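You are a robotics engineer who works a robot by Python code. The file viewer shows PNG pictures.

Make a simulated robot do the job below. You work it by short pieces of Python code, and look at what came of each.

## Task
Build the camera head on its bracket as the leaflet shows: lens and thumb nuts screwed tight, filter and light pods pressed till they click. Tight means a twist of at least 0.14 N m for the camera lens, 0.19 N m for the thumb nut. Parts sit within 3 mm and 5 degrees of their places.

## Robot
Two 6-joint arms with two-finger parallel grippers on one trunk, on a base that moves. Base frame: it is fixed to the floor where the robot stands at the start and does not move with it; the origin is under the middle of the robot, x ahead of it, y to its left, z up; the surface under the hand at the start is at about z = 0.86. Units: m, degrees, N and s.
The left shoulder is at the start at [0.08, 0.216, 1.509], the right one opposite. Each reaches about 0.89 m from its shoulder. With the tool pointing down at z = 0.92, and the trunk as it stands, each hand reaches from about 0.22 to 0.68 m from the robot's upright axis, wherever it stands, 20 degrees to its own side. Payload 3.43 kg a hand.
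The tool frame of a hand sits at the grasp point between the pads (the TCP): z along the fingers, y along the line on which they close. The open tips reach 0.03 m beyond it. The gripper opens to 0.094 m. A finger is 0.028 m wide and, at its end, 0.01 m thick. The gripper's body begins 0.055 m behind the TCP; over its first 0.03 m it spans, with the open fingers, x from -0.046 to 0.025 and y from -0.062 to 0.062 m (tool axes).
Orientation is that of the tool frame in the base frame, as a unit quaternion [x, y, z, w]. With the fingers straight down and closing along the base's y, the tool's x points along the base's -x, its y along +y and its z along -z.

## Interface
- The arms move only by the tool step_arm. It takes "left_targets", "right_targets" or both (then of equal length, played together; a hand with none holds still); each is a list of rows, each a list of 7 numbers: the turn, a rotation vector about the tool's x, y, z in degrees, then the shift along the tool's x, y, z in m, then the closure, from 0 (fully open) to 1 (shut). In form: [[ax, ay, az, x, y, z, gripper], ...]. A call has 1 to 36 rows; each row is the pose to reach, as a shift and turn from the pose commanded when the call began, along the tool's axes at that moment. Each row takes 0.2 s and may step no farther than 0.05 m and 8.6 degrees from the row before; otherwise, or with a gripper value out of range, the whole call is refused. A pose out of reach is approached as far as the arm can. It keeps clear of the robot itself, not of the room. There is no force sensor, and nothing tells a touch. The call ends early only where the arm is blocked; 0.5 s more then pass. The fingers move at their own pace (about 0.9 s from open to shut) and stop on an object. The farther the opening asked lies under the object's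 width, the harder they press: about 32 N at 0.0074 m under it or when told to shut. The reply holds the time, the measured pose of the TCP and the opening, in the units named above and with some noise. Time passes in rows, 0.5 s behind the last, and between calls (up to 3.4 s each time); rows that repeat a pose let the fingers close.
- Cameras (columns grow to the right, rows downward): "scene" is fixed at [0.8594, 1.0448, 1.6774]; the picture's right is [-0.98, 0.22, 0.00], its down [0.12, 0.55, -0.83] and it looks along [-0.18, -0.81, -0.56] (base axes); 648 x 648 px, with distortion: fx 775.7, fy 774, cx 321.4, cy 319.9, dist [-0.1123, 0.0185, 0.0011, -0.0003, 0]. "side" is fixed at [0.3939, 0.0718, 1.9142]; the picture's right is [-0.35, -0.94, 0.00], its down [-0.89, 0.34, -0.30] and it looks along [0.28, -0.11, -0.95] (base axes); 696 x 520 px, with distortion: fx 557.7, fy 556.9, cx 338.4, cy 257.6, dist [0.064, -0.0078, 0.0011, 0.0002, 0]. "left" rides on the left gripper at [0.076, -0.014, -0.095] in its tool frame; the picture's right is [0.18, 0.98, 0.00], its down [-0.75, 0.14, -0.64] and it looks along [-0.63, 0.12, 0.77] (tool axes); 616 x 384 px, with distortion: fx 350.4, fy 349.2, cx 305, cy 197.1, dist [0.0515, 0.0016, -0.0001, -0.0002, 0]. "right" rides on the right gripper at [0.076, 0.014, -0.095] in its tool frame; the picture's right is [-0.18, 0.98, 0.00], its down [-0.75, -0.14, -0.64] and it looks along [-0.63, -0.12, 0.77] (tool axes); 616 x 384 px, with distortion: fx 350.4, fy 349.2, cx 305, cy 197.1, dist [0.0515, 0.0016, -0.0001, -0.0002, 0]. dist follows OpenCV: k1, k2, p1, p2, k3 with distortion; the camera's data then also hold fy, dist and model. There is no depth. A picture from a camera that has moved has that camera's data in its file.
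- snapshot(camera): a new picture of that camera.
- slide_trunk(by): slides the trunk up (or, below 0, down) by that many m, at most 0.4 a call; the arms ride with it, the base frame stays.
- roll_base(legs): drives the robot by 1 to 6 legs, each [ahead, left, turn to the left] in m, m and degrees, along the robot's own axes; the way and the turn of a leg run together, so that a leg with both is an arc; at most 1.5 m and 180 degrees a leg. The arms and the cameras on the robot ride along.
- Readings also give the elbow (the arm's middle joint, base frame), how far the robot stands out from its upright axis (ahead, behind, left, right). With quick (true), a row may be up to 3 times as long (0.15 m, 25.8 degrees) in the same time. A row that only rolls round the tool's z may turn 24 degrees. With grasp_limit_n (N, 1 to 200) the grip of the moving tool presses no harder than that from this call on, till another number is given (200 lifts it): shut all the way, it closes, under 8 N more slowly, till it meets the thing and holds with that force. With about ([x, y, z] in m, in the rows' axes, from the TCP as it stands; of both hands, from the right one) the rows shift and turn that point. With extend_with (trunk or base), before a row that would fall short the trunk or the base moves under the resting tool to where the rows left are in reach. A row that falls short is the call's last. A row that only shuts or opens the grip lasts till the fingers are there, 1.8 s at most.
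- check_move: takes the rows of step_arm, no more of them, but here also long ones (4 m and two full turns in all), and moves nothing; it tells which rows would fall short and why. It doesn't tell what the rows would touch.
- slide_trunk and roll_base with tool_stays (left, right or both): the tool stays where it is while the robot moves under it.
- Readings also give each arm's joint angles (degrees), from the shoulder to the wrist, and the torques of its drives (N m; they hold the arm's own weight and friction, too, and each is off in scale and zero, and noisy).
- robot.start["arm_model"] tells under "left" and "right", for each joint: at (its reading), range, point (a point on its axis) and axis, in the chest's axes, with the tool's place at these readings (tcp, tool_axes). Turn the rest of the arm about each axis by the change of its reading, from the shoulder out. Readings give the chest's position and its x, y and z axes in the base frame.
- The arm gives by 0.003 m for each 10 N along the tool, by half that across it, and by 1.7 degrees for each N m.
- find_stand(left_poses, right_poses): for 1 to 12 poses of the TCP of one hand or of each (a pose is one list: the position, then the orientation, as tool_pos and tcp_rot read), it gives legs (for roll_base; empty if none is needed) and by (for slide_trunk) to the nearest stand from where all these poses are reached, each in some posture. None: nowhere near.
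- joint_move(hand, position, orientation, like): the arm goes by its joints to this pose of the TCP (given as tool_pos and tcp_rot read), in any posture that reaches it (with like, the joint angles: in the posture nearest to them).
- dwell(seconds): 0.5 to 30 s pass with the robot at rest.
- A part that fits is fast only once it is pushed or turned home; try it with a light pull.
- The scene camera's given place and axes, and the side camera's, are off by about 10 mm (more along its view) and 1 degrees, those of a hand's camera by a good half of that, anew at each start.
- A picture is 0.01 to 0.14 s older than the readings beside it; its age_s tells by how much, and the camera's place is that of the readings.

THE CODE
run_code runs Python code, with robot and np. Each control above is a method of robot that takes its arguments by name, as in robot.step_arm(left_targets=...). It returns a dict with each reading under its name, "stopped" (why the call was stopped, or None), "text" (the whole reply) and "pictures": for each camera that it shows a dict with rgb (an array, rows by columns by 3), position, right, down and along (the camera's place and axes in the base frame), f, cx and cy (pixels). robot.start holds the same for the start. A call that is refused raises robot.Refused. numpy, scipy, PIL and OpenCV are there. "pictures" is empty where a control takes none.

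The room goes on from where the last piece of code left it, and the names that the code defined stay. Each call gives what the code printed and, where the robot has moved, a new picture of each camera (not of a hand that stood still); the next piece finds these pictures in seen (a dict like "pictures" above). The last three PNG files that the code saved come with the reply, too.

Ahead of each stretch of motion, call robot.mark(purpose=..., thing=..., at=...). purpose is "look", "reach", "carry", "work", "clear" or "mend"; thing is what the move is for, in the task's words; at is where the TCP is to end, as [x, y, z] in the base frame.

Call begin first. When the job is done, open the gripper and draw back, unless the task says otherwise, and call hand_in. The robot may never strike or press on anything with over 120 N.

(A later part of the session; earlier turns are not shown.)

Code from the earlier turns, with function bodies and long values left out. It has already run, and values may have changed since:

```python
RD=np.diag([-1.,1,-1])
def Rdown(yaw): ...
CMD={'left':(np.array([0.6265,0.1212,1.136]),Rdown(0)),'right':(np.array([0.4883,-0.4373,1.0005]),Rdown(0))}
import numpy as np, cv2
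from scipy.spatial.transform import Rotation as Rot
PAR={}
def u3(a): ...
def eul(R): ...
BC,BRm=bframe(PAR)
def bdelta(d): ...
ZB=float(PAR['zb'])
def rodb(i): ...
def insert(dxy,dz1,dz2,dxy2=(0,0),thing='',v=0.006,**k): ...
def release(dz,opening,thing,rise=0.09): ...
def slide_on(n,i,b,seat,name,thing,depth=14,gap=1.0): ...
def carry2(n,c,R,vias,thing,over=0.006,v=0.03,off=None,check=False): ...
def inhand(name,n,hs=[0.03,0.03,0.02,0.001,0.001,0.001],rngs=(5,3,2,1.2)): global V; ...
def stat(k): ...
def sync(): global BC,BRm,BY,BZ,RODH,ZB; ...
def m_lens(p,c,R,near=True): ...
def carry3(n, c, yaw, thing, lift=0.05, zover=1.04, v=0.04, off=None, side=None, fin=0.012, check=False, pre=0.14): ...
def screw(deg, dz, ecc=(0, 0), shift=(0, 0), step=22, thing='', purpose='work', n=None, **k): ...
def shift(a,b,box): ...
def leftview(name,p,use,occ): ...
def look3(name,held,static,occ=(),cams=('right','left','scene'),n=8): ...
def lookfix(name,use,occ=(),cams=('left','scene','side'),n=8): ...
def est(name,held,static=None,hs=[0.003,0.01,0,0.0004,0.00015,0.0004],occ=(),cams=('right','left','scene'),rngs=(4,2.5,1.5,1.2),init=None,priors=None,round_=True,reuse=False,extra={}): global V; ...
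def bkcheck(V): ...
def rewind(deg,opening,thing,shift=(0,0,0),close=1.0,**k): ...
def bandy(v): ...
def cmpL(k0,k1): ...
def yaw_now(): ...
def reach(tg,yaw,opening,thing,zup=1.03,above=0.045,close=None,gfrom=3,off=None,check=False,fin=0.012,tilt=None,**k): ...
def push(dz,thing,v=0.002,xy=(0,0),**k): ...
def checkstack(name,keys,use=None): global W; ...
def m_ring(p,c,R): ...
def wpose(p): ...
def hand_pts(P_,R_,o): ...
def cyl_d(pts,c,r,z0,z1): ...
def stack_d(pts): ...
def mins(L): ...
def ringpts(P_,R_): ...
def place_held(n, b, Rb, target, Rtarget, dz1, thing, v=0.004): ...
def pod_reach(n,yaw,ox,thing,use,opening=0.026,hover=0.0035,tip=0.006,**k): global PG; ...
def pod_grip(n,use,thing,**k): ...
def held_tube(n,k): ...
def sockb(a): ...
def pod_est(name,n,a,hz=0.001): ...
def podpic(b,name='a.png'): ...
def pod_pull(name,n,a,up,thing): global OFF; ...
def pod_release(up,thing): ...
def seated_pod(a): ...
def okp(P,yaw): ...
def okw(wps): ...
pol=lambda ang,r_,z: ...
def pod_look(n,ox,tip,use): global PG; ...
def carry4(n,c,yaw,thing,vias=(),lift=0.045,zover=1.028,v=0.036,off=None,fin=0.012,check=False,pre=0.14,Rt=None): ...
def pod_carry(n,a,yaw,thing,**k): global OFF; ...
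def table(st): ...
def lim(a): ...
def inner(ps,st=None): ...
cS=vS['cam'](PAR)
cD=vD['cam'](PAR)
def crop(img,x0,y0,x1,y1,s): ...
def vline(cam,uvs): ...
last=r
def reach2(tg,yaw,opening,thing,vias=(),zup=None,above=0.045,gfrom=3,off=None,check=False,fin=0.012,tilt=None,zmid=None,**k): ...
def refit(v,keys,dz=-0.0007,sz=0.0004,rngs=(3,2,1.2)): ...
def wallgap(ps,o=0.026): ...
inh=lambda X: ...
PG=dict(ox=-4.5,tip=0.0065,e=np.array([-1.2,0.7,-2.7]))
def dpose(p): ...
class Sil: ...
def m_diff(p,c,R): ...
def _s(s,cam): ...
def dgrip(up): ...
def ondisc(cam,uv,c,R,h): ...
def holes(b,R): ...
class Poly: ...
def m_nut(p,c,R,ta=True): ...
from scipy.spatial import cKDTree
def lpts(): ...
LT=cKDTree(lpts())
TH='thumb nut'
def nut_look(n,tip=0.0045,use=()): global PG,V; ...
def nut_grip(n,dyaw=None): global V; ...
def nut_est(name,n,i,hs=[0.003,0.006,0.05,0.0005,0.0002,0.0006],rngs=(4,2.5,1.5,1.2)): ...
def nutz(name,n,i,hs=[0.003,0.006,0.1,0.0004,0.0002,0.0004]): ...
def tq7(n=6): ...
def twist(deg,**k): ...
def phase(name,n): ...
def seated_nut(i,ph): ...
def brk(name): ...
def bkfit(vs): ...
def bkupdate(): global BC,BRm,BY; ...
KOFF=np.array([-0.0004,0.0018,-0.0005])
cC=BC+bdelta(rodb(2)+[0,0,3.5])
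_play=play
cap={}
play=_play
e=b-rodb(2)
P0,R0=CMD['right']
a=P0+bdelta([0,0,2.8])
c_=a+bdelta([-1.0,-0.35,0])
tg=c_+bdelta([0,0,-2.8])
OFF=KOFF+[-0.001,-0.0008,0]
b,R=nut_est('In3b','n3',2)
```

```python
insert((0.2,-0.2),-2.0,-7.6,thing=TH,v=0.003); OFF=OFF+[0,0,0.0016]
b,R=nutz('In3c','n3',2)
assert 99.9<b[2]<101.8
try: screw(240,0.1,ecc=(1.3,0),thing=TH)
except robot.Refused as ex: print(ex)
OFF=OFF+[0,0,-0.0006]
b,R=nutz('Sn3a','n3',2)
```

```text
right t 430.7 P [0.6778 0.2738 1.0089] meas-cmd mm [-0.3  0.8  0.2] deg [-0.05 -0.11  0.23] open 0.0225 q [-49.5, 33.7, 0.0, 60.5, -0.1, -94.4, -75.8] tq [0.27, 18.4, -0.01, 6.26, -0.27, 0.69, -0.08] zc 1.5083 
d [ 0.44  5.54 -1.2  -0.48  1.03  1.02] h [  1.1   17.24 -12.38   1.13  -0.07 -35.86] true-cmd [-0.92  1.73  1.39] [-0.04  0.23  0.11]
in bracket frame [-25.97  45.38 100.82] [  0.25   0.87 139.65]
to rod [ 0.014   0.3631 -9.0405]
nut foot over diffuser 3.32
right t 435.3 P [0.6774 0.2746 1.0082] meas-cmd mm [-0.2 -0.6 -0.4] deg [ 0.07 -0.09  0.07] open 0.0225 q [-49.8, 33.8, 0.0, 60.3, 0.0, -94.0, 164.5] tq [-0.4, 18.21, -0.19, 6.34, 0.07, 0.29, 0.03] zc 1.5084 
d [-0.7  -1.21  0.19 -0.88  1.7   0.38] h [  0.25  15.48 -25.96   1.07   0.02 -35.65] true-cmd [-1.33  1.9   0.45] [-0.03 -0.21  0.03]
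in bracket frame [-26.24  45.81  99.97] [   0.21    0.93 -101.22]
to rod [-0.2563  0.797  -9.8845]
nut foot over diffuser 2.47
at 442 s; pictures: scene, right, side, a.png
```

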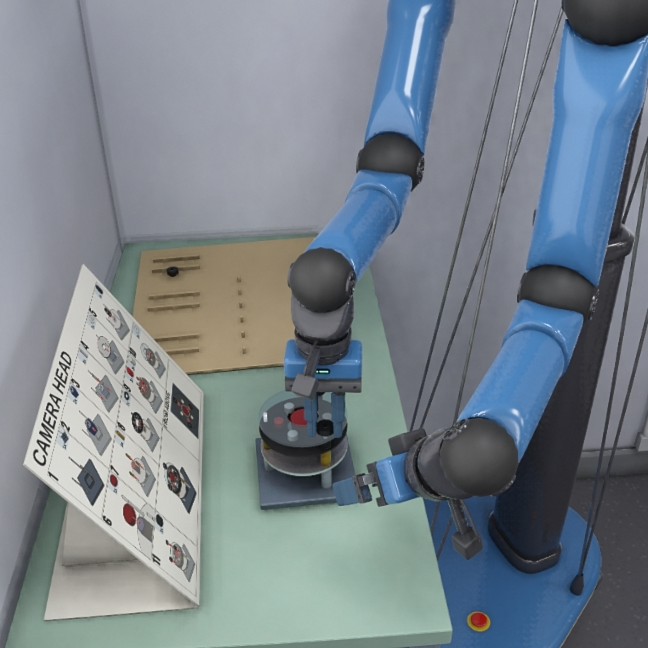

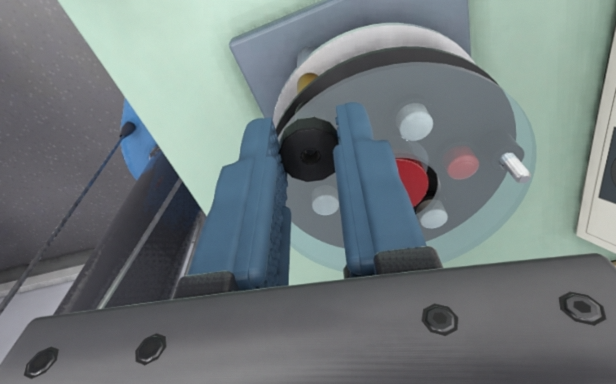

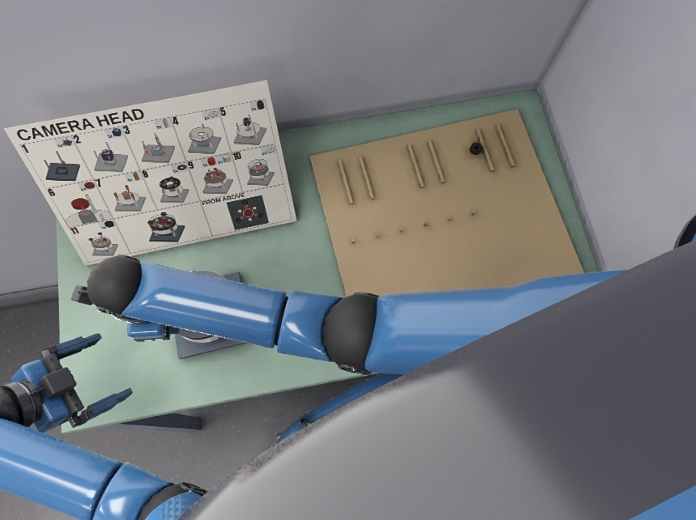

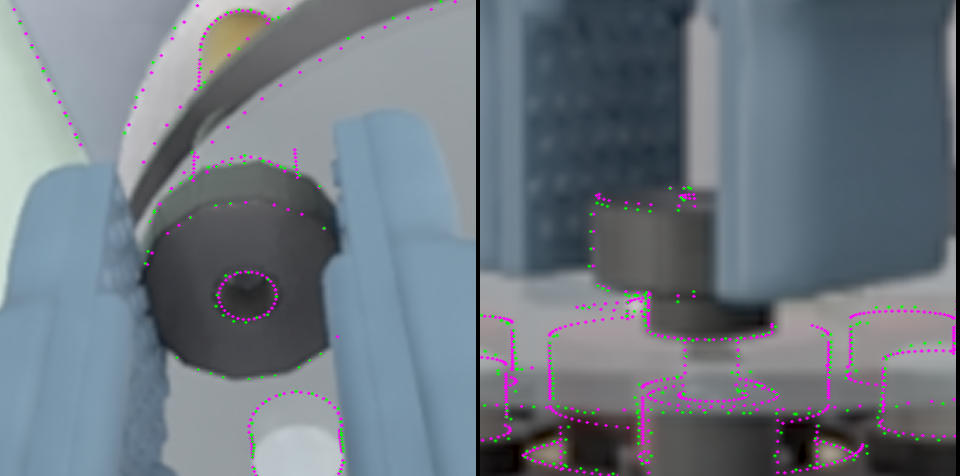

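```python
sh=BRm.T@(CMD['right'][1]@RD@np.array([1.1,0,0]))
rewind(330,0.030,TH,shift=(sh[0],sh[1],0.2),grasp_limit_n=22); PAR['h_n3'][3]=0; PAR['h_n3'][5]+=0.0006; OFF=np.array([-0.001,0.0018,-0.0005])
screw(330,0.9,thing=TH)
b,R=nutz('Sn3b','n3',2)
```

```text
right t 447.2 P [0.6759 0.2748 1.0081] meas-cmd mm [-1.4  0.6 -0.7] deg [-0.11 -0.04  0.33] open 0.0237 q [-49.8, 33.6, 0.0, 60.4, -0.1, -94.1, -165.8] tq [-0.72, 19.31, -0.15, 6.94, -0.02, 0.25, -0.06] zc 1.5084 
right t 450.6 P [0.6764 0.2742 1.0055] meas-cmd mm [-0.9  0.  -2.4] deg [-0.04  0.25  0.17] open 0.0231 q [-49.6, 33.7, 0.0, 60.1, 0.1, -94.0, 164.3] tq [-0.15, 19.75, 0.07, 7.39, -0.15, 0.26, -0.13] zc 1.5084 
d [-1.36 -3.32  0.14 -0.42  1.82  0.13] h [ -0.12  14.81  -9.24  -0.49   0.07 -34.31] true-cmd [-1.39  1.61 -0.98] [-0.11  0.06  0.13]
in bracket frame [-26.31  45.89  99.18] [  -0.04    0.72 -100.16]
to rod [ -0.3185   0.8789 -10.6717]
nut foot over diffuser 1.68
at 451 s; pictures: scene, side, a.png
```

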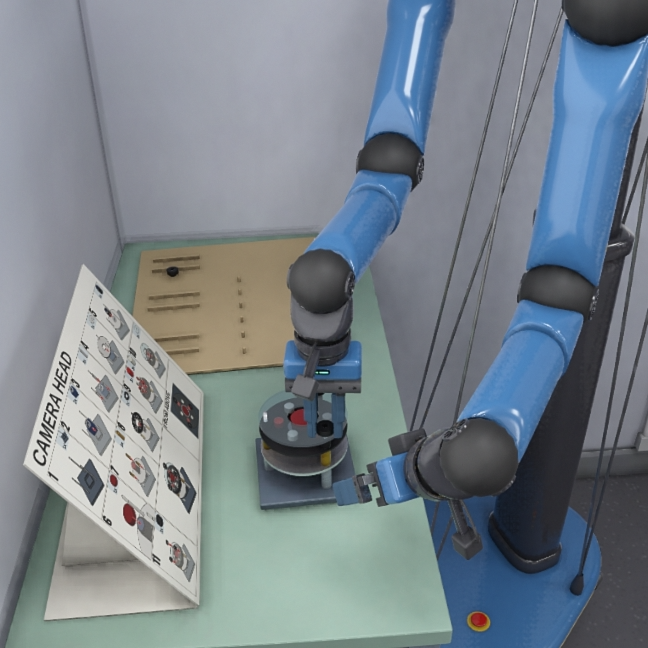

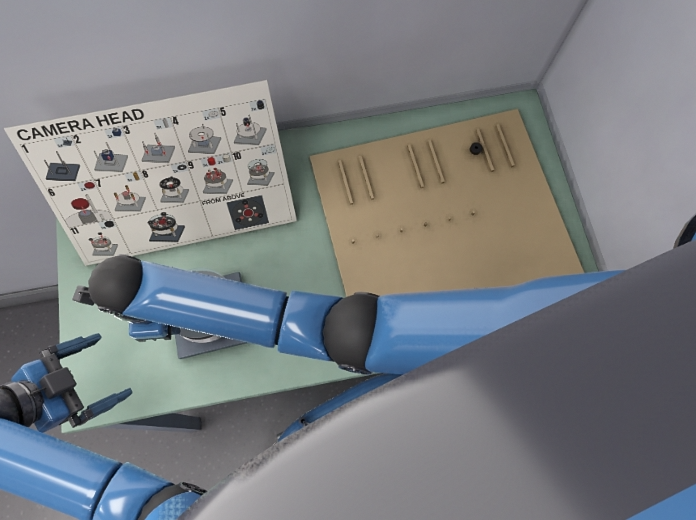

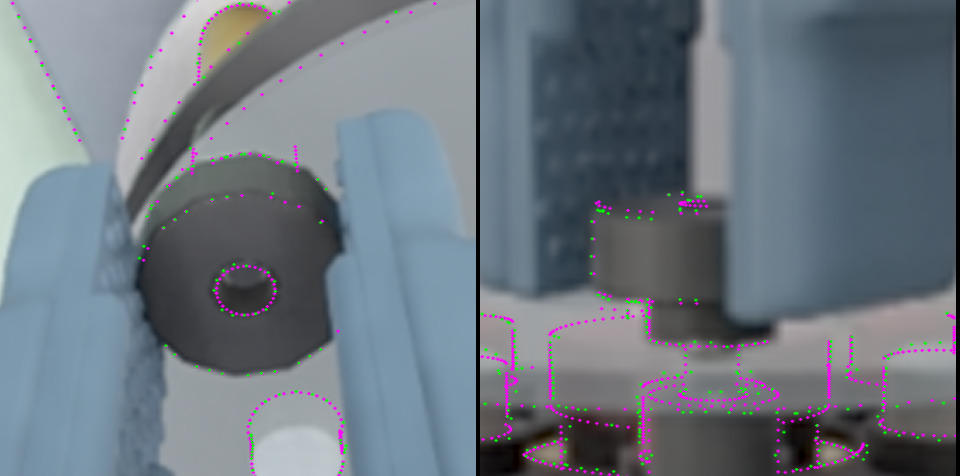

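```python
rewind(330,0.030,TH,shift=(0,0.2,0.0),quiet=True); screw(330,0.9,thing=TH)
b,R=nutz('Sn3c','n3',2)
assert b[2]>98.0
rewind(330,0.030,TH,quiet=True); screw(330,0.9,thing=TH)
b,R=nutz('Sn3d','n3',2); print(phase('ph','n3'))
```

```text
right t 460.3 P [0.677  0.2755 1.006 ] meas-cmd mm [-0.3  1.1 -1. ] deg [0.02 0.16 0.01] open 0.0245 q [-49.7, 33.7, 0.0, 60.0, 0.1, -93.8, 164.4] tq [0.16, 22.3, -0.52, 9.85, -0.17, 0.07, -0.13] zc 1.5079 
d [-1.51 -1.2   1.68 -0.66  0.95 -0.11] h [  0.5   10.78 -17.75   0.07   0.07 -34.21] true-cmd [-1.26  1.81 -1.2 ] [-0.09  0.07  0.17]
in bracket frame [-26.29  45.77  98.17] [  -0.02    0.51 -100.61]
to rod [ -0.3032   0.7528 -11.6896]
nut foot over diffuser 0.67
right t 470.3 P [0.6774 0.2745 1.0058] meas-cmd mm [ 0.1  0.1 -0.3] deg [0.09 0.07 0.01] open 0.0225 q [-49.7, 33.6, 0.0, 60.1, 0.0, -93.7, 164.4] tq [0.63, 18.18, -0.13, 6.25, -0.02, 0.29, 0.01] zc 1.5079 
d [-4.54 -2.48  1.2  -0.83  1.51  0.03] h [  0.73   2.53 -87.4   -0.47   0.01 -35.18] true-cmd [-1.37  1.77 -0.01] [-0.15 -0.13  0.04]
in bracket frame [-26.25  46.23  97.49] [   0.21    0.06 -104.73]
to rod [ -0.2568   1.2214 -12.3703]
nut foot over diffuser -0.01
-5.847145717008914
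at 470 s; pictures: scene, side, a.png
```

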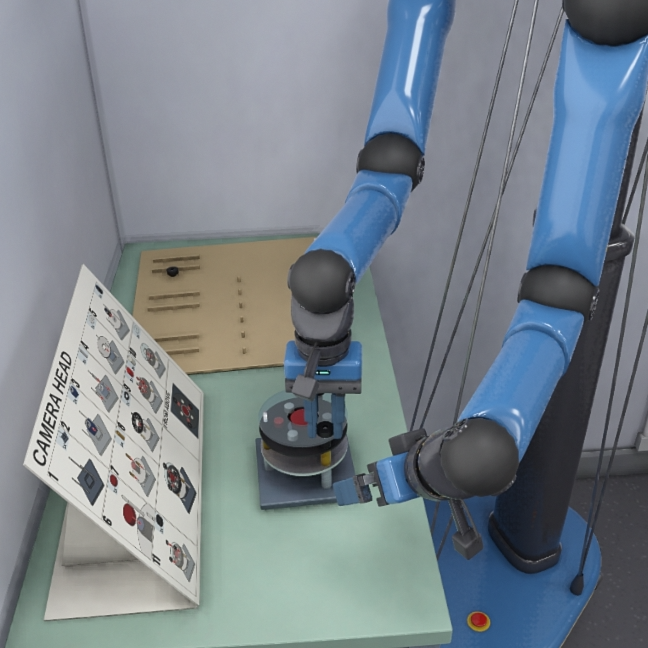

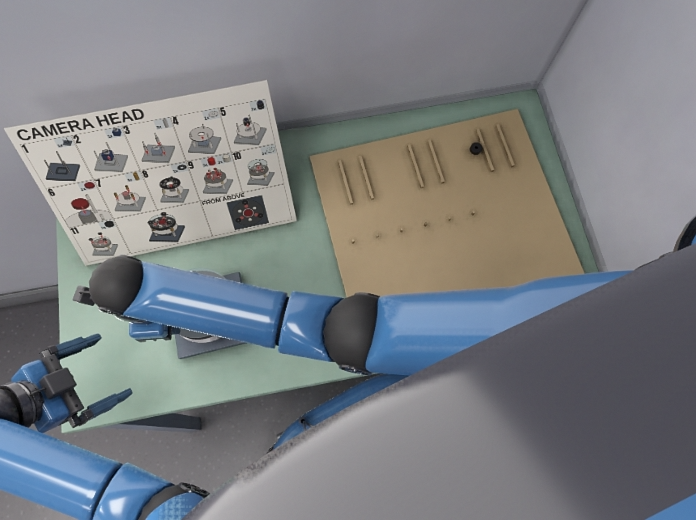

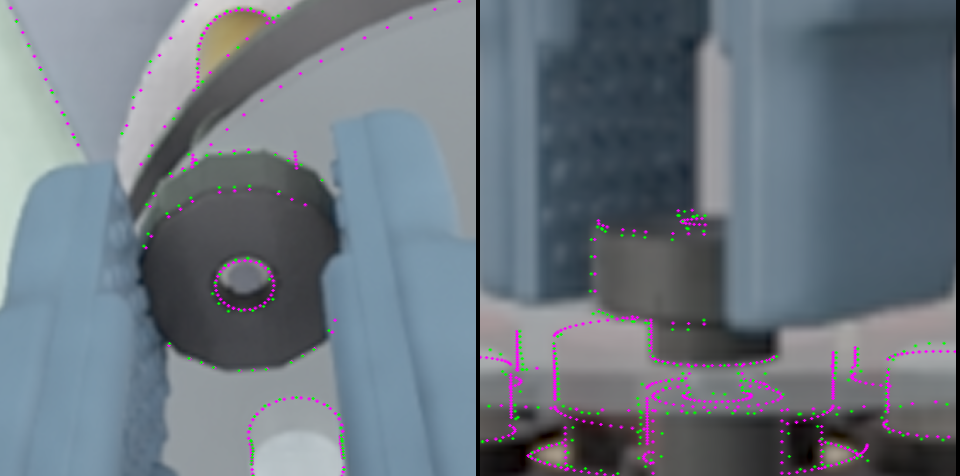

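```python
def step_turn(deg,dz=None,**k):
    r=screw(deg,deg/360 if dz is None else dz,thing=TH,quiet=True,**k); tq=r['right_joint torques'][6]
    ye=eul(Rot.from_quat(r['right_tcp_rot']).as_matrix()@CMD['right'][1].T)[2]
    print('j7',r['right_joint angles'][6],'tq',tq,'open',r['right_opening'],'yaw err',round(ye,2),end=' '); return tq,ye
rewind(270,0.030,TH); p0=phase('ph','n3'); print(p0)
for d_ in (88,22,22,22,22,22,22):
    tq,ye=step_turn(d_); p1=phase('ph','n3'); print('phase',round(p1,1))
    if tq>0.15 or abs((p1-p0+15)%30-15)>4: break
```

```text
right t 474.4 P [0.6779 0.2747 1.0044] meas-cmd mm [ 0.6  0.3 -1.7] deg [-0.1   0.13 -0.02] open 0.0225 q [-49.6, 33.8, 0.0, 59.7, 0.1, -93.6, -105.7] tq [-0.46, 19.77, -0.05, 7.22, 0.06, 0.14, -0.1] zc 1.5084 
-0.8000848465428643
j7 -17.6 tq 0.05 open 0.0225 yaw err -0.02 phase -6.4
at 478 s; pictures: scene, right, side
```

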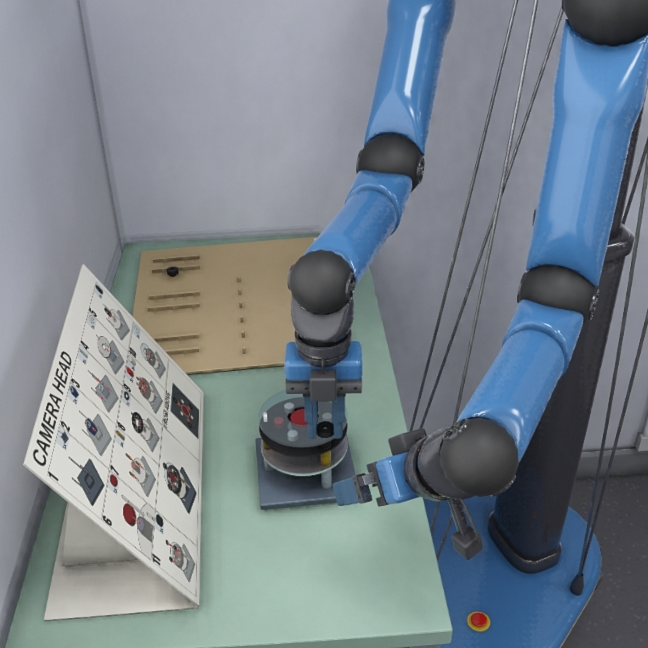

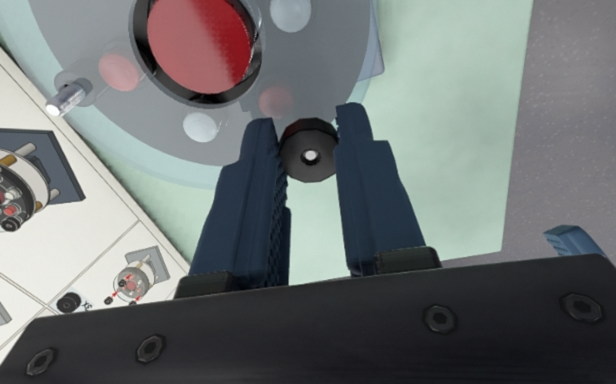

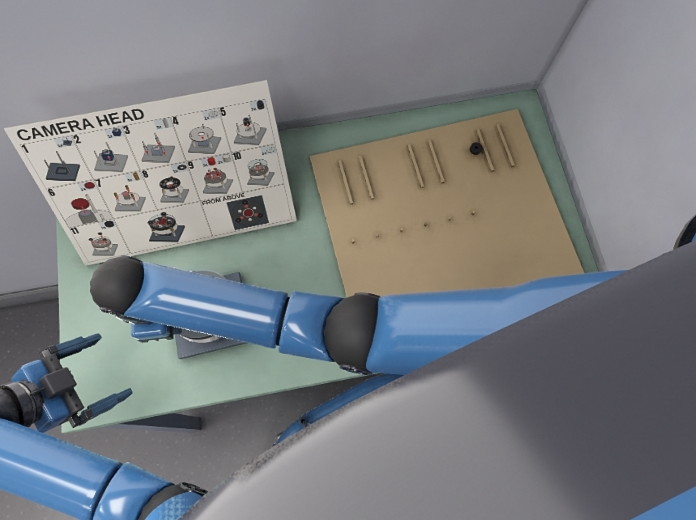

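```python
for d_ in (20,20,20,20,20,20):
    tq,ye=step_turn(d_); p1=phase('ph','n3'); print('phase',round(p1,1))
    if tq>0.15 or last['right_opening']>0.0231: break
```

```text
j7 2.3 tq -0.06 open 0.0225 yaw err 0.03 phase -6.2
j7 22.3 tq 0.12 open 0.0225 yaw err 0.17 phase -5.9
j7 42.4 tq 0.09 open 0.0225 yaw err 0.17 phase -5.8
j7 62.2 tq 0.11 open 0.0225 yaw err 0.18 phase -5.9
j7 82.0 tq 0.15 open 0.0225 yaw err 0.4 phase -6.1
j7 102.0 tq 0.27 open 0.0225 yaw err 0.33 phase -5.4
at 481 s; pictures: scene, right, side
```

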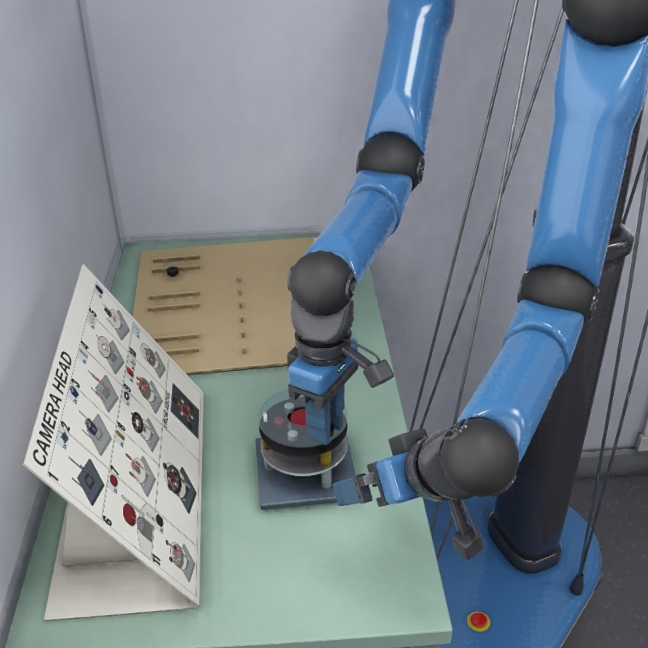

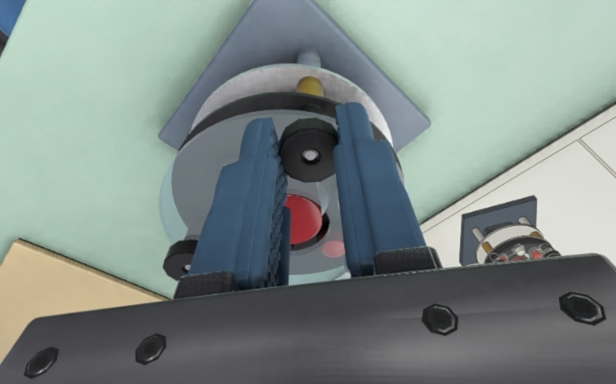

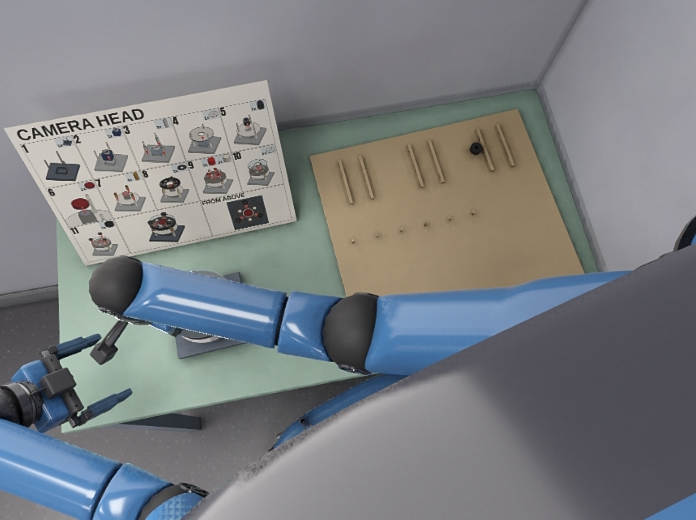

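```python
for i,d_ in enumerate((8,7,6,6,6)):
    tq,ye=step_turn(d_,**({'grasp_limit_n':200} if i==0 else {})); p1=phase('ph','n3'); print('phase',round(p1,1))
    if tq>0.35 or ye>0.8 or last['right_opening']>0.0231: break
bkupdate()
```

```text
j7 109.7 tq 0.35 open 0.023 yaw err 0.54 phase -1.4
j7 116.4 tq 0.41 open 0.023 yaw err 1.08 phase -1.5
bracket moved [-0.11 -0.05] mm 0.13 deg
at 483 s; pictures: scene, right, side
```

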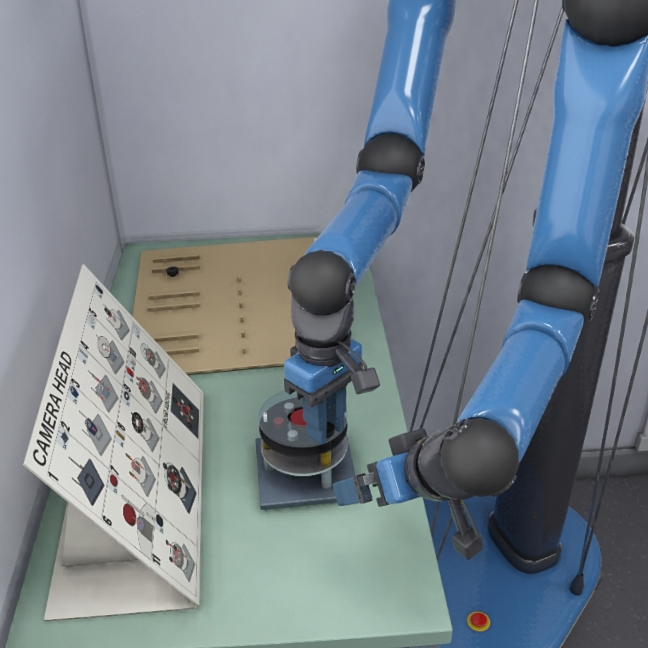

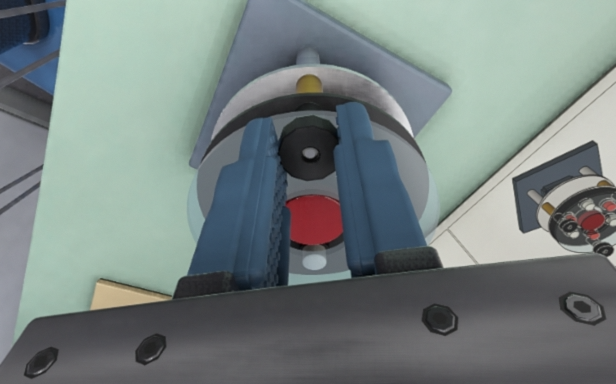

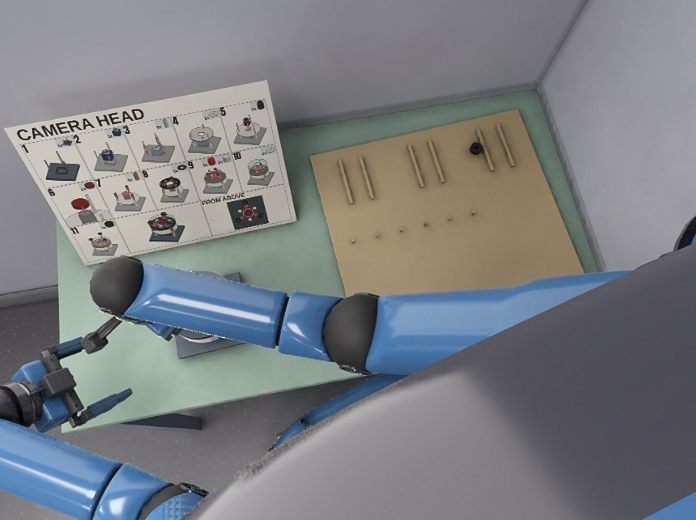

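```python
release(0,0.031,TH,rise=0.03); seated_nut(2,yaw_now()+np.degrees(PAR['h_n3'][2])+1.0)
yw=81.0; tg=np.array([*PAR['xy_n2'],ZB+0.03+0.011])+0.0007*u3(np.radians(yw))
c=reach2(tg,yw,0.032,TH,zup=1.035,gfrom=3,check=True); print(c[:3],wallgap(c[3],0.034), min(LT.query(hand_pts(P_,R_,0.032))[0].min() for P_,R_ in c[3]))
assert c[2].startswith('every')
reach2(tg,yw,0.032,TH,zup=1.035,gfrom=3)
v=nut_look('n2',tip=0.0055)
```

```text
(23, np.float64(0.24596397179367535), 'every row is in reach') (np.float64(0.07278995837327812), np.float64(0.07629882448285596)) 0.039953650809869797
right t 488.6 P [ 0.8377 -0.393   0.9079] meas-cmd mm [ 0.1  0.2 -2.6] deg [ 0.26  0.22 -0.08] open 0.0317 q [31.8, 26.2, 0.0, 54.8, 0.2, -81.2, -105.0] tq [-1.29, 17.13, -0.43, 7.38, 0.05, 0.02, 0.05] zc 1.508 
d [ 0.74 -0.1   0.    0.06 -0.02  0.03] true-cmd [-0.34  0.02 -1.94] [ 0.28  0.12 -0.08] to go [-0.0215 -0.2914 -4.8609] flat off by -8.728603167397296 [('Pn2', 'qn2', 73, np.float64(0.3598149328086484))]
at 489 s; pictures: scene, right, side, a.png
```

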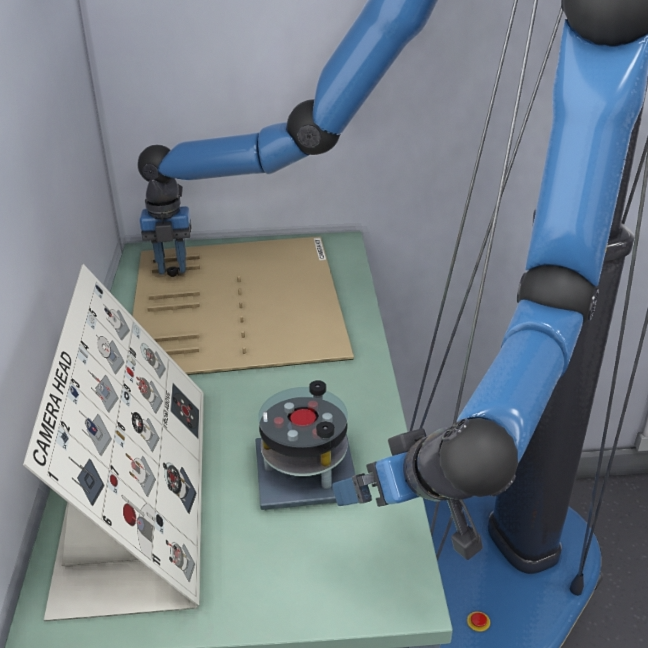

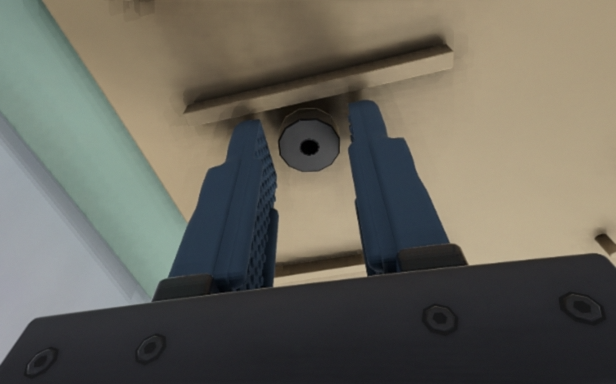

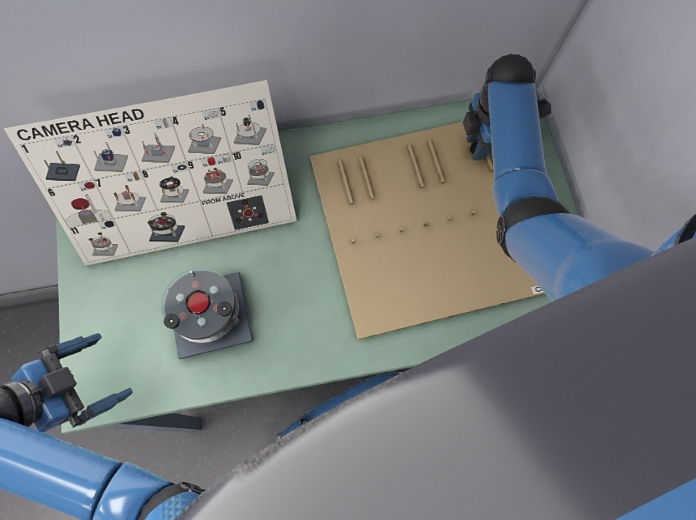

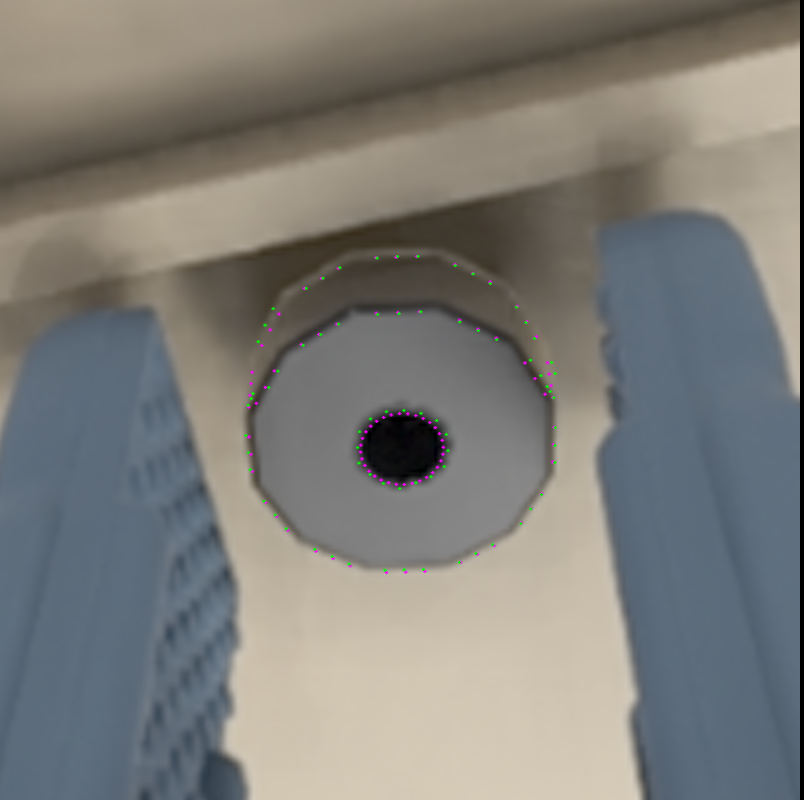

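```python
cam=v['cam'](PAR); P_,R_=v['tool'](PAR); c0=cam.proj(np.array([*PAR['xy_n2'],ZB+0.007]))
for uv in ((0,305),(200,263),(560,181),(800,124)):
    X=cam.onz(c0+(np.array(uv)-400)/5,ZB+0.008); print((X-P_)@(R_@RD)*1000)
```

```text
[-14.5542 -29.0331 -32.2133]
[-15.1391 -13.005  -32.2564]
[-16.5101  14.6715 -32.329 ]
[-17.4582  32.1081 -32.3744]
at 489 s; pictures: none, as the robot has not moved
```

```python
PG['e']=np.array([0.7,-0.3,-4.7])
v=nut_grip('n2',dyaw=1.5)
```

```text
right t 489.9 P [ 0.84   -0.3925  0.9049] meas-cmd mm [ 2.   0.1 -0.9] deg [0.25 0.06 0.21] open 0.0236 q [31.6, 26.7, 0.0, 53.4, 0.1, -80.1, -106.6] tq [-1.02, 16.88, -0.03, 7.02, -0.04, 0.04, -0.03] zc 1.508 
h [  -0.48    4.53 -169.32   -0.97    0.04  -36.46] [ 2.87  4.14 23.25  0.2   0.07  0.28] [('Gn2', 'hn2', 51, np.float64(0.23102625114952144))]
at 490 s; pictures: scene, right, side, a.png
```

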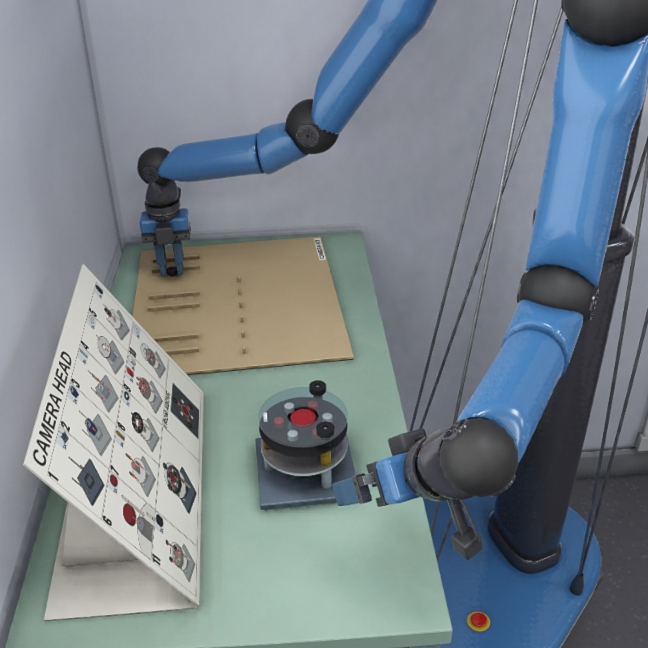

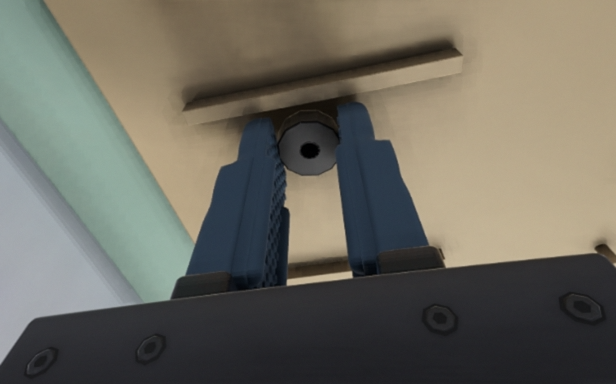

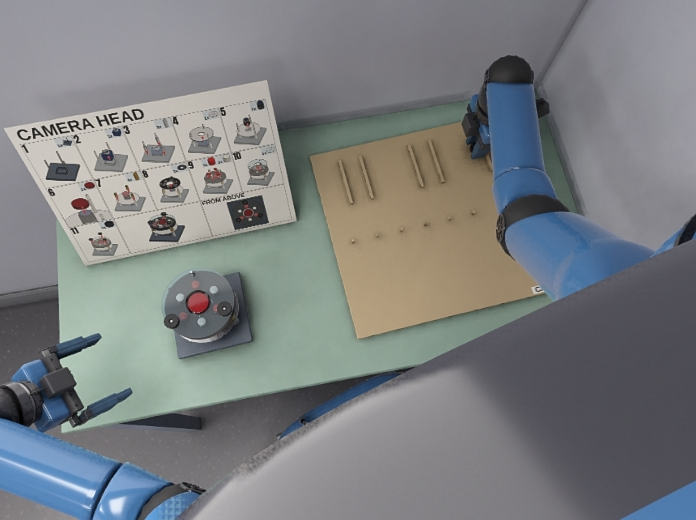

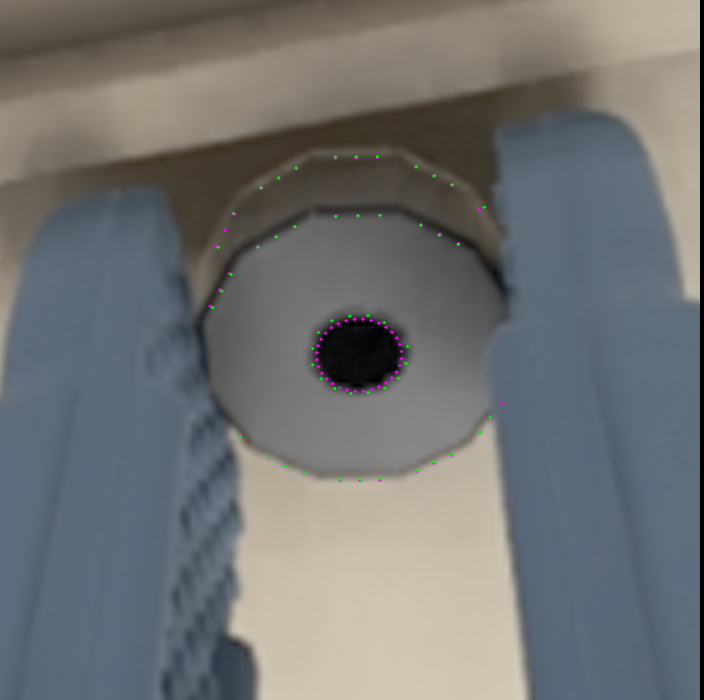

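```python
def tri(u1,u2):
    d1=cS.ray(np.array(u1,float)); d2=cD.ray(np.array(u2,float)); s=np.linalg.lstsq(np.c_[d1,-d2],cD.t-cS.t,rcond=None)[0]; return (cS.t+s[0]*d1+cD.t+s[1]*d2)/2
LC=np.array([tri((203,392),(297,221)),tri((199,606),(87,265)),tri((25,467),(5,127)),tri((84,265),(268,81))]); print(LC)
LP=np.array([(1-s)*((1-t)*LC[0]+t*LC[1])+s*((1-t)*LC[3]+t*LC[2]) for s in np.linspace(0,1,40) for t in np.linspace(0,1,60)]); LFT=cKDTree(LP)
KOFF=np.array([-0.0006,0.0017,-0.0007]); cA=BC+bdelta(rodb(0)+[0,0,3.5])
def play(p,*a,**k):
    cap['ps']=p['right']; return _play(p,*a,**k)
c=carry4('n2',cA,213,TH,zover=1.033,fin=0.006,pre=0.12,check=True); play=_play
g=min(LFT.query(hand_pts(P_,R_,0.024))[0].min() for P_,R_ in cap['ps'])
g2=min(LFT.query(hand_pts(np.array([cA[0],cA[1],1.0]),Rdown(y_),0.03))[0].min() for y_ in range(0,360,10)); print(c,wallgap(cap['ps']),g,g2)
assert g>0.03 and c[2].startswith('every')
carry4('n2',cA,213,TH,zover=1.033,fin=0.006,pre=0.12); OFF=KOFF.copy()
b,R=nut_est('Hn2','n2',0,hs=[0.003,0.006,0.15,0.0005,0.0002,0.0006])
```

```text
[[ 0.8201  0.0078  0.8648]
 [ 0.8765  0.423   0.8616]
 [ 1.0269  0.4045  1.1209]
 [ 0.9685 -0.0128  1.1214]]
(22, np.float64(0.25110780490256757), 'every row is in reach') (np.float64(0.07191697002175389), np.float64(0.0762215674616093)) 0.06534242242263183 0.10192518054545124
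right t 494.8 P [0.7482 0.219  1.0224] meas-cmd mm [ 0.5  0.3 -1.5] deg [-0.25  0.04 -0.12] open 0.0236 q [-40.3, 33.3, 0.0, 63.7, -0.1, -97.1, -164.9] tq [-0.95, 20.29, -0.47, 7.13, -0.03, 0.16, -0.06] zc 1.508 
d [-1.77  4.77  4.96  0.18  1.13  0.38] h [  -0.28   -0.44 -170.8    -1.41    0.01  -36.15] true-cmd [ 0.2   1.14 -0.9 ] [-0.34  0.34  0.14]
in bracket frame [ 52.98  -0.39 113.45] [   0.16   -0.47 -149.4 ]
to rod [ 0.9983 -0.3875  3.5967]
at 495 s; pictures: scene, right, side, a.png
```

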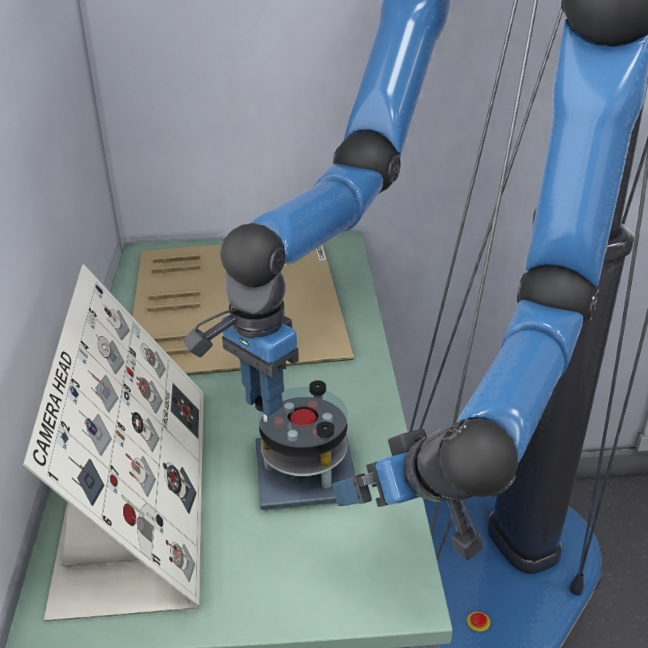

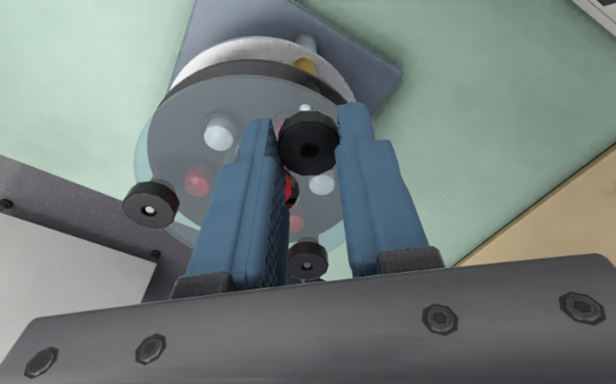

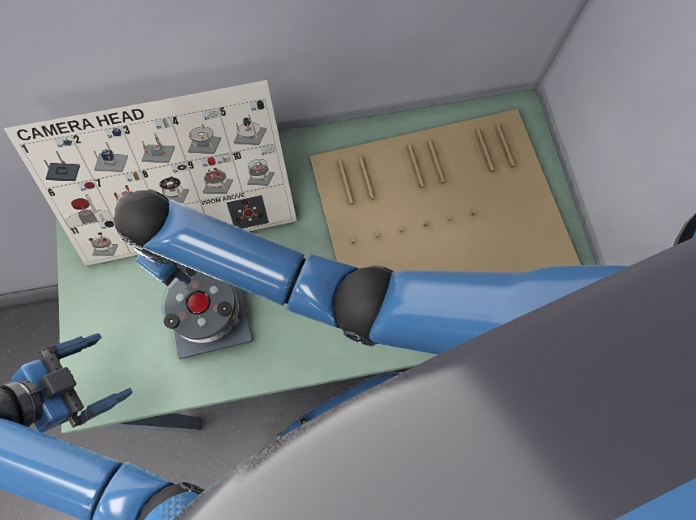

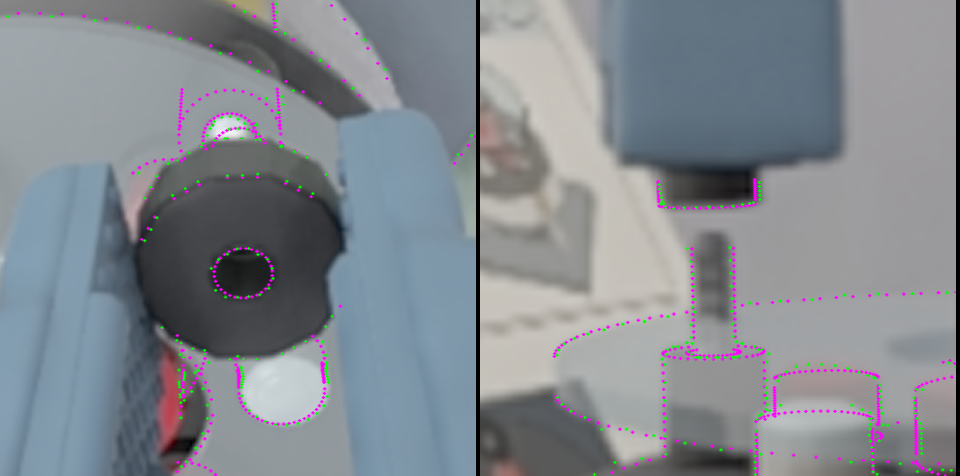

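```python
e=b-rodb(0)
insert((-0.2-e[0],0.5-e[1]),-1.0,-(e[2]-1.0),thing=TH,v=0.002)
b,R=nut_est('In2','n2',0)
```

```text
right t 495.6 P [0.7465 0.2193 1.0203] meas-cmd mm [-0.2 -0.4 -1. ] deg [-0.22 -0.07 -0.23] open 0.0236 q [-40.5, 33.2, 0.0, 63.5, -0.2, -96.8, -164.6] tq [-0.35, 18.75, -0.91, 7.42, -0.04, -0.01, -0.05] zc 1.508 
d [-2.11  7.15  4.38  0.37  1.65  0.67] h [   0.07   -4.61 -167.66   -1.49   -0.    -35.97] true-cmd [-0.53  1.15 -0.22] [-0.32  0.34  0.01]
in bracket frame [ 51.11   0.49 111.71] [   0.19   -0.7  -149.34]
to rod [-0.867   0.4898  1.852 ]
at 496 s; pictures: scene, side, a.png
```

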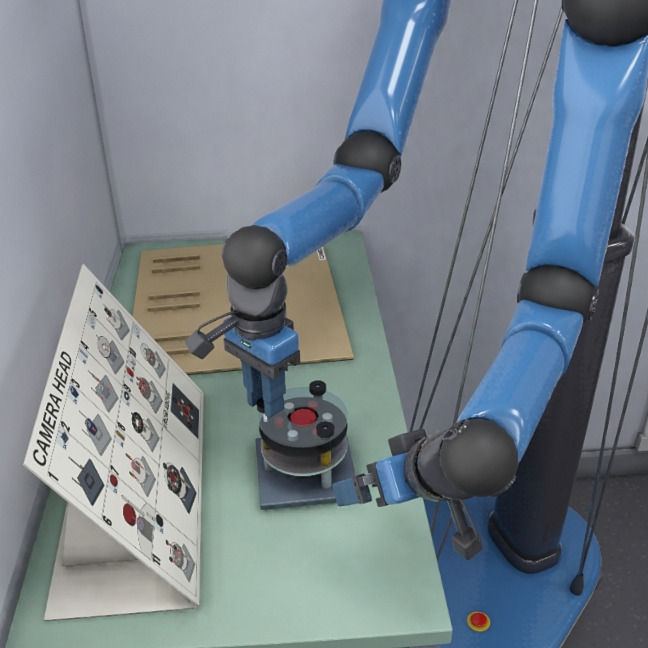

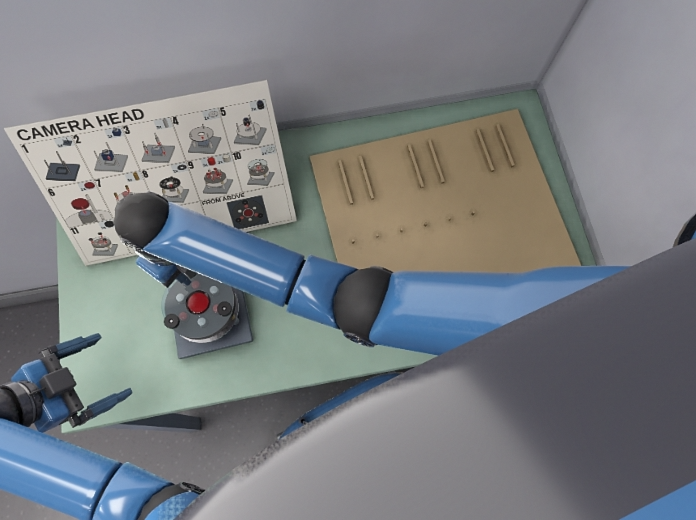

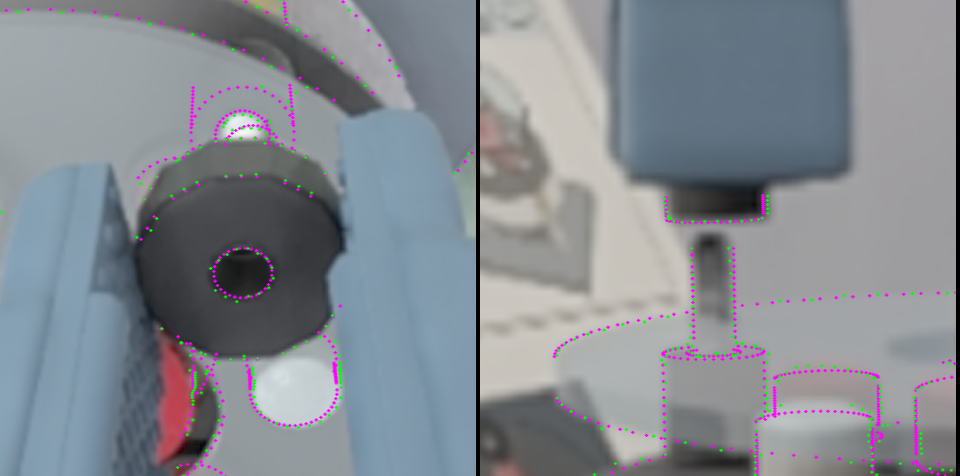

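```python
insert((0.4,-0.05),-0.6,-5.4,thing=TH,v=0.002)
b,R=nut_est('In2b','n2',0)
```

```text
right t 497.1 P [0.7481 0.22   1.0141] meas-cmd mm [ 1.   0.4 -1.8] deg [-0.25  0.04 -0.23] open 0.0236 q [-40.5, 33.4, 0.0, 62.2, -0.2, -95.6, -164.6] tq [-0.31, 19.04, -0.2, 7.56, 0.1, 0.06, -0.05] zc 1.5079 
d [ 0.09  6.57  1.04 -0.07  0.82  1.  ] h [   0.07   -7.49 -163.57   -1.46    0.    -35.96] true-cmd [-0.    1.41 -1.09] [-0.27  0.45 -0.16]
in bracket frame [ 51.9    0.77 105.45] [   0.1    -0.95 -149.28]
to rod [-0.0803  0.7665 -4.4023]
at 497 s; pictures: scene, right, side, a.png
```

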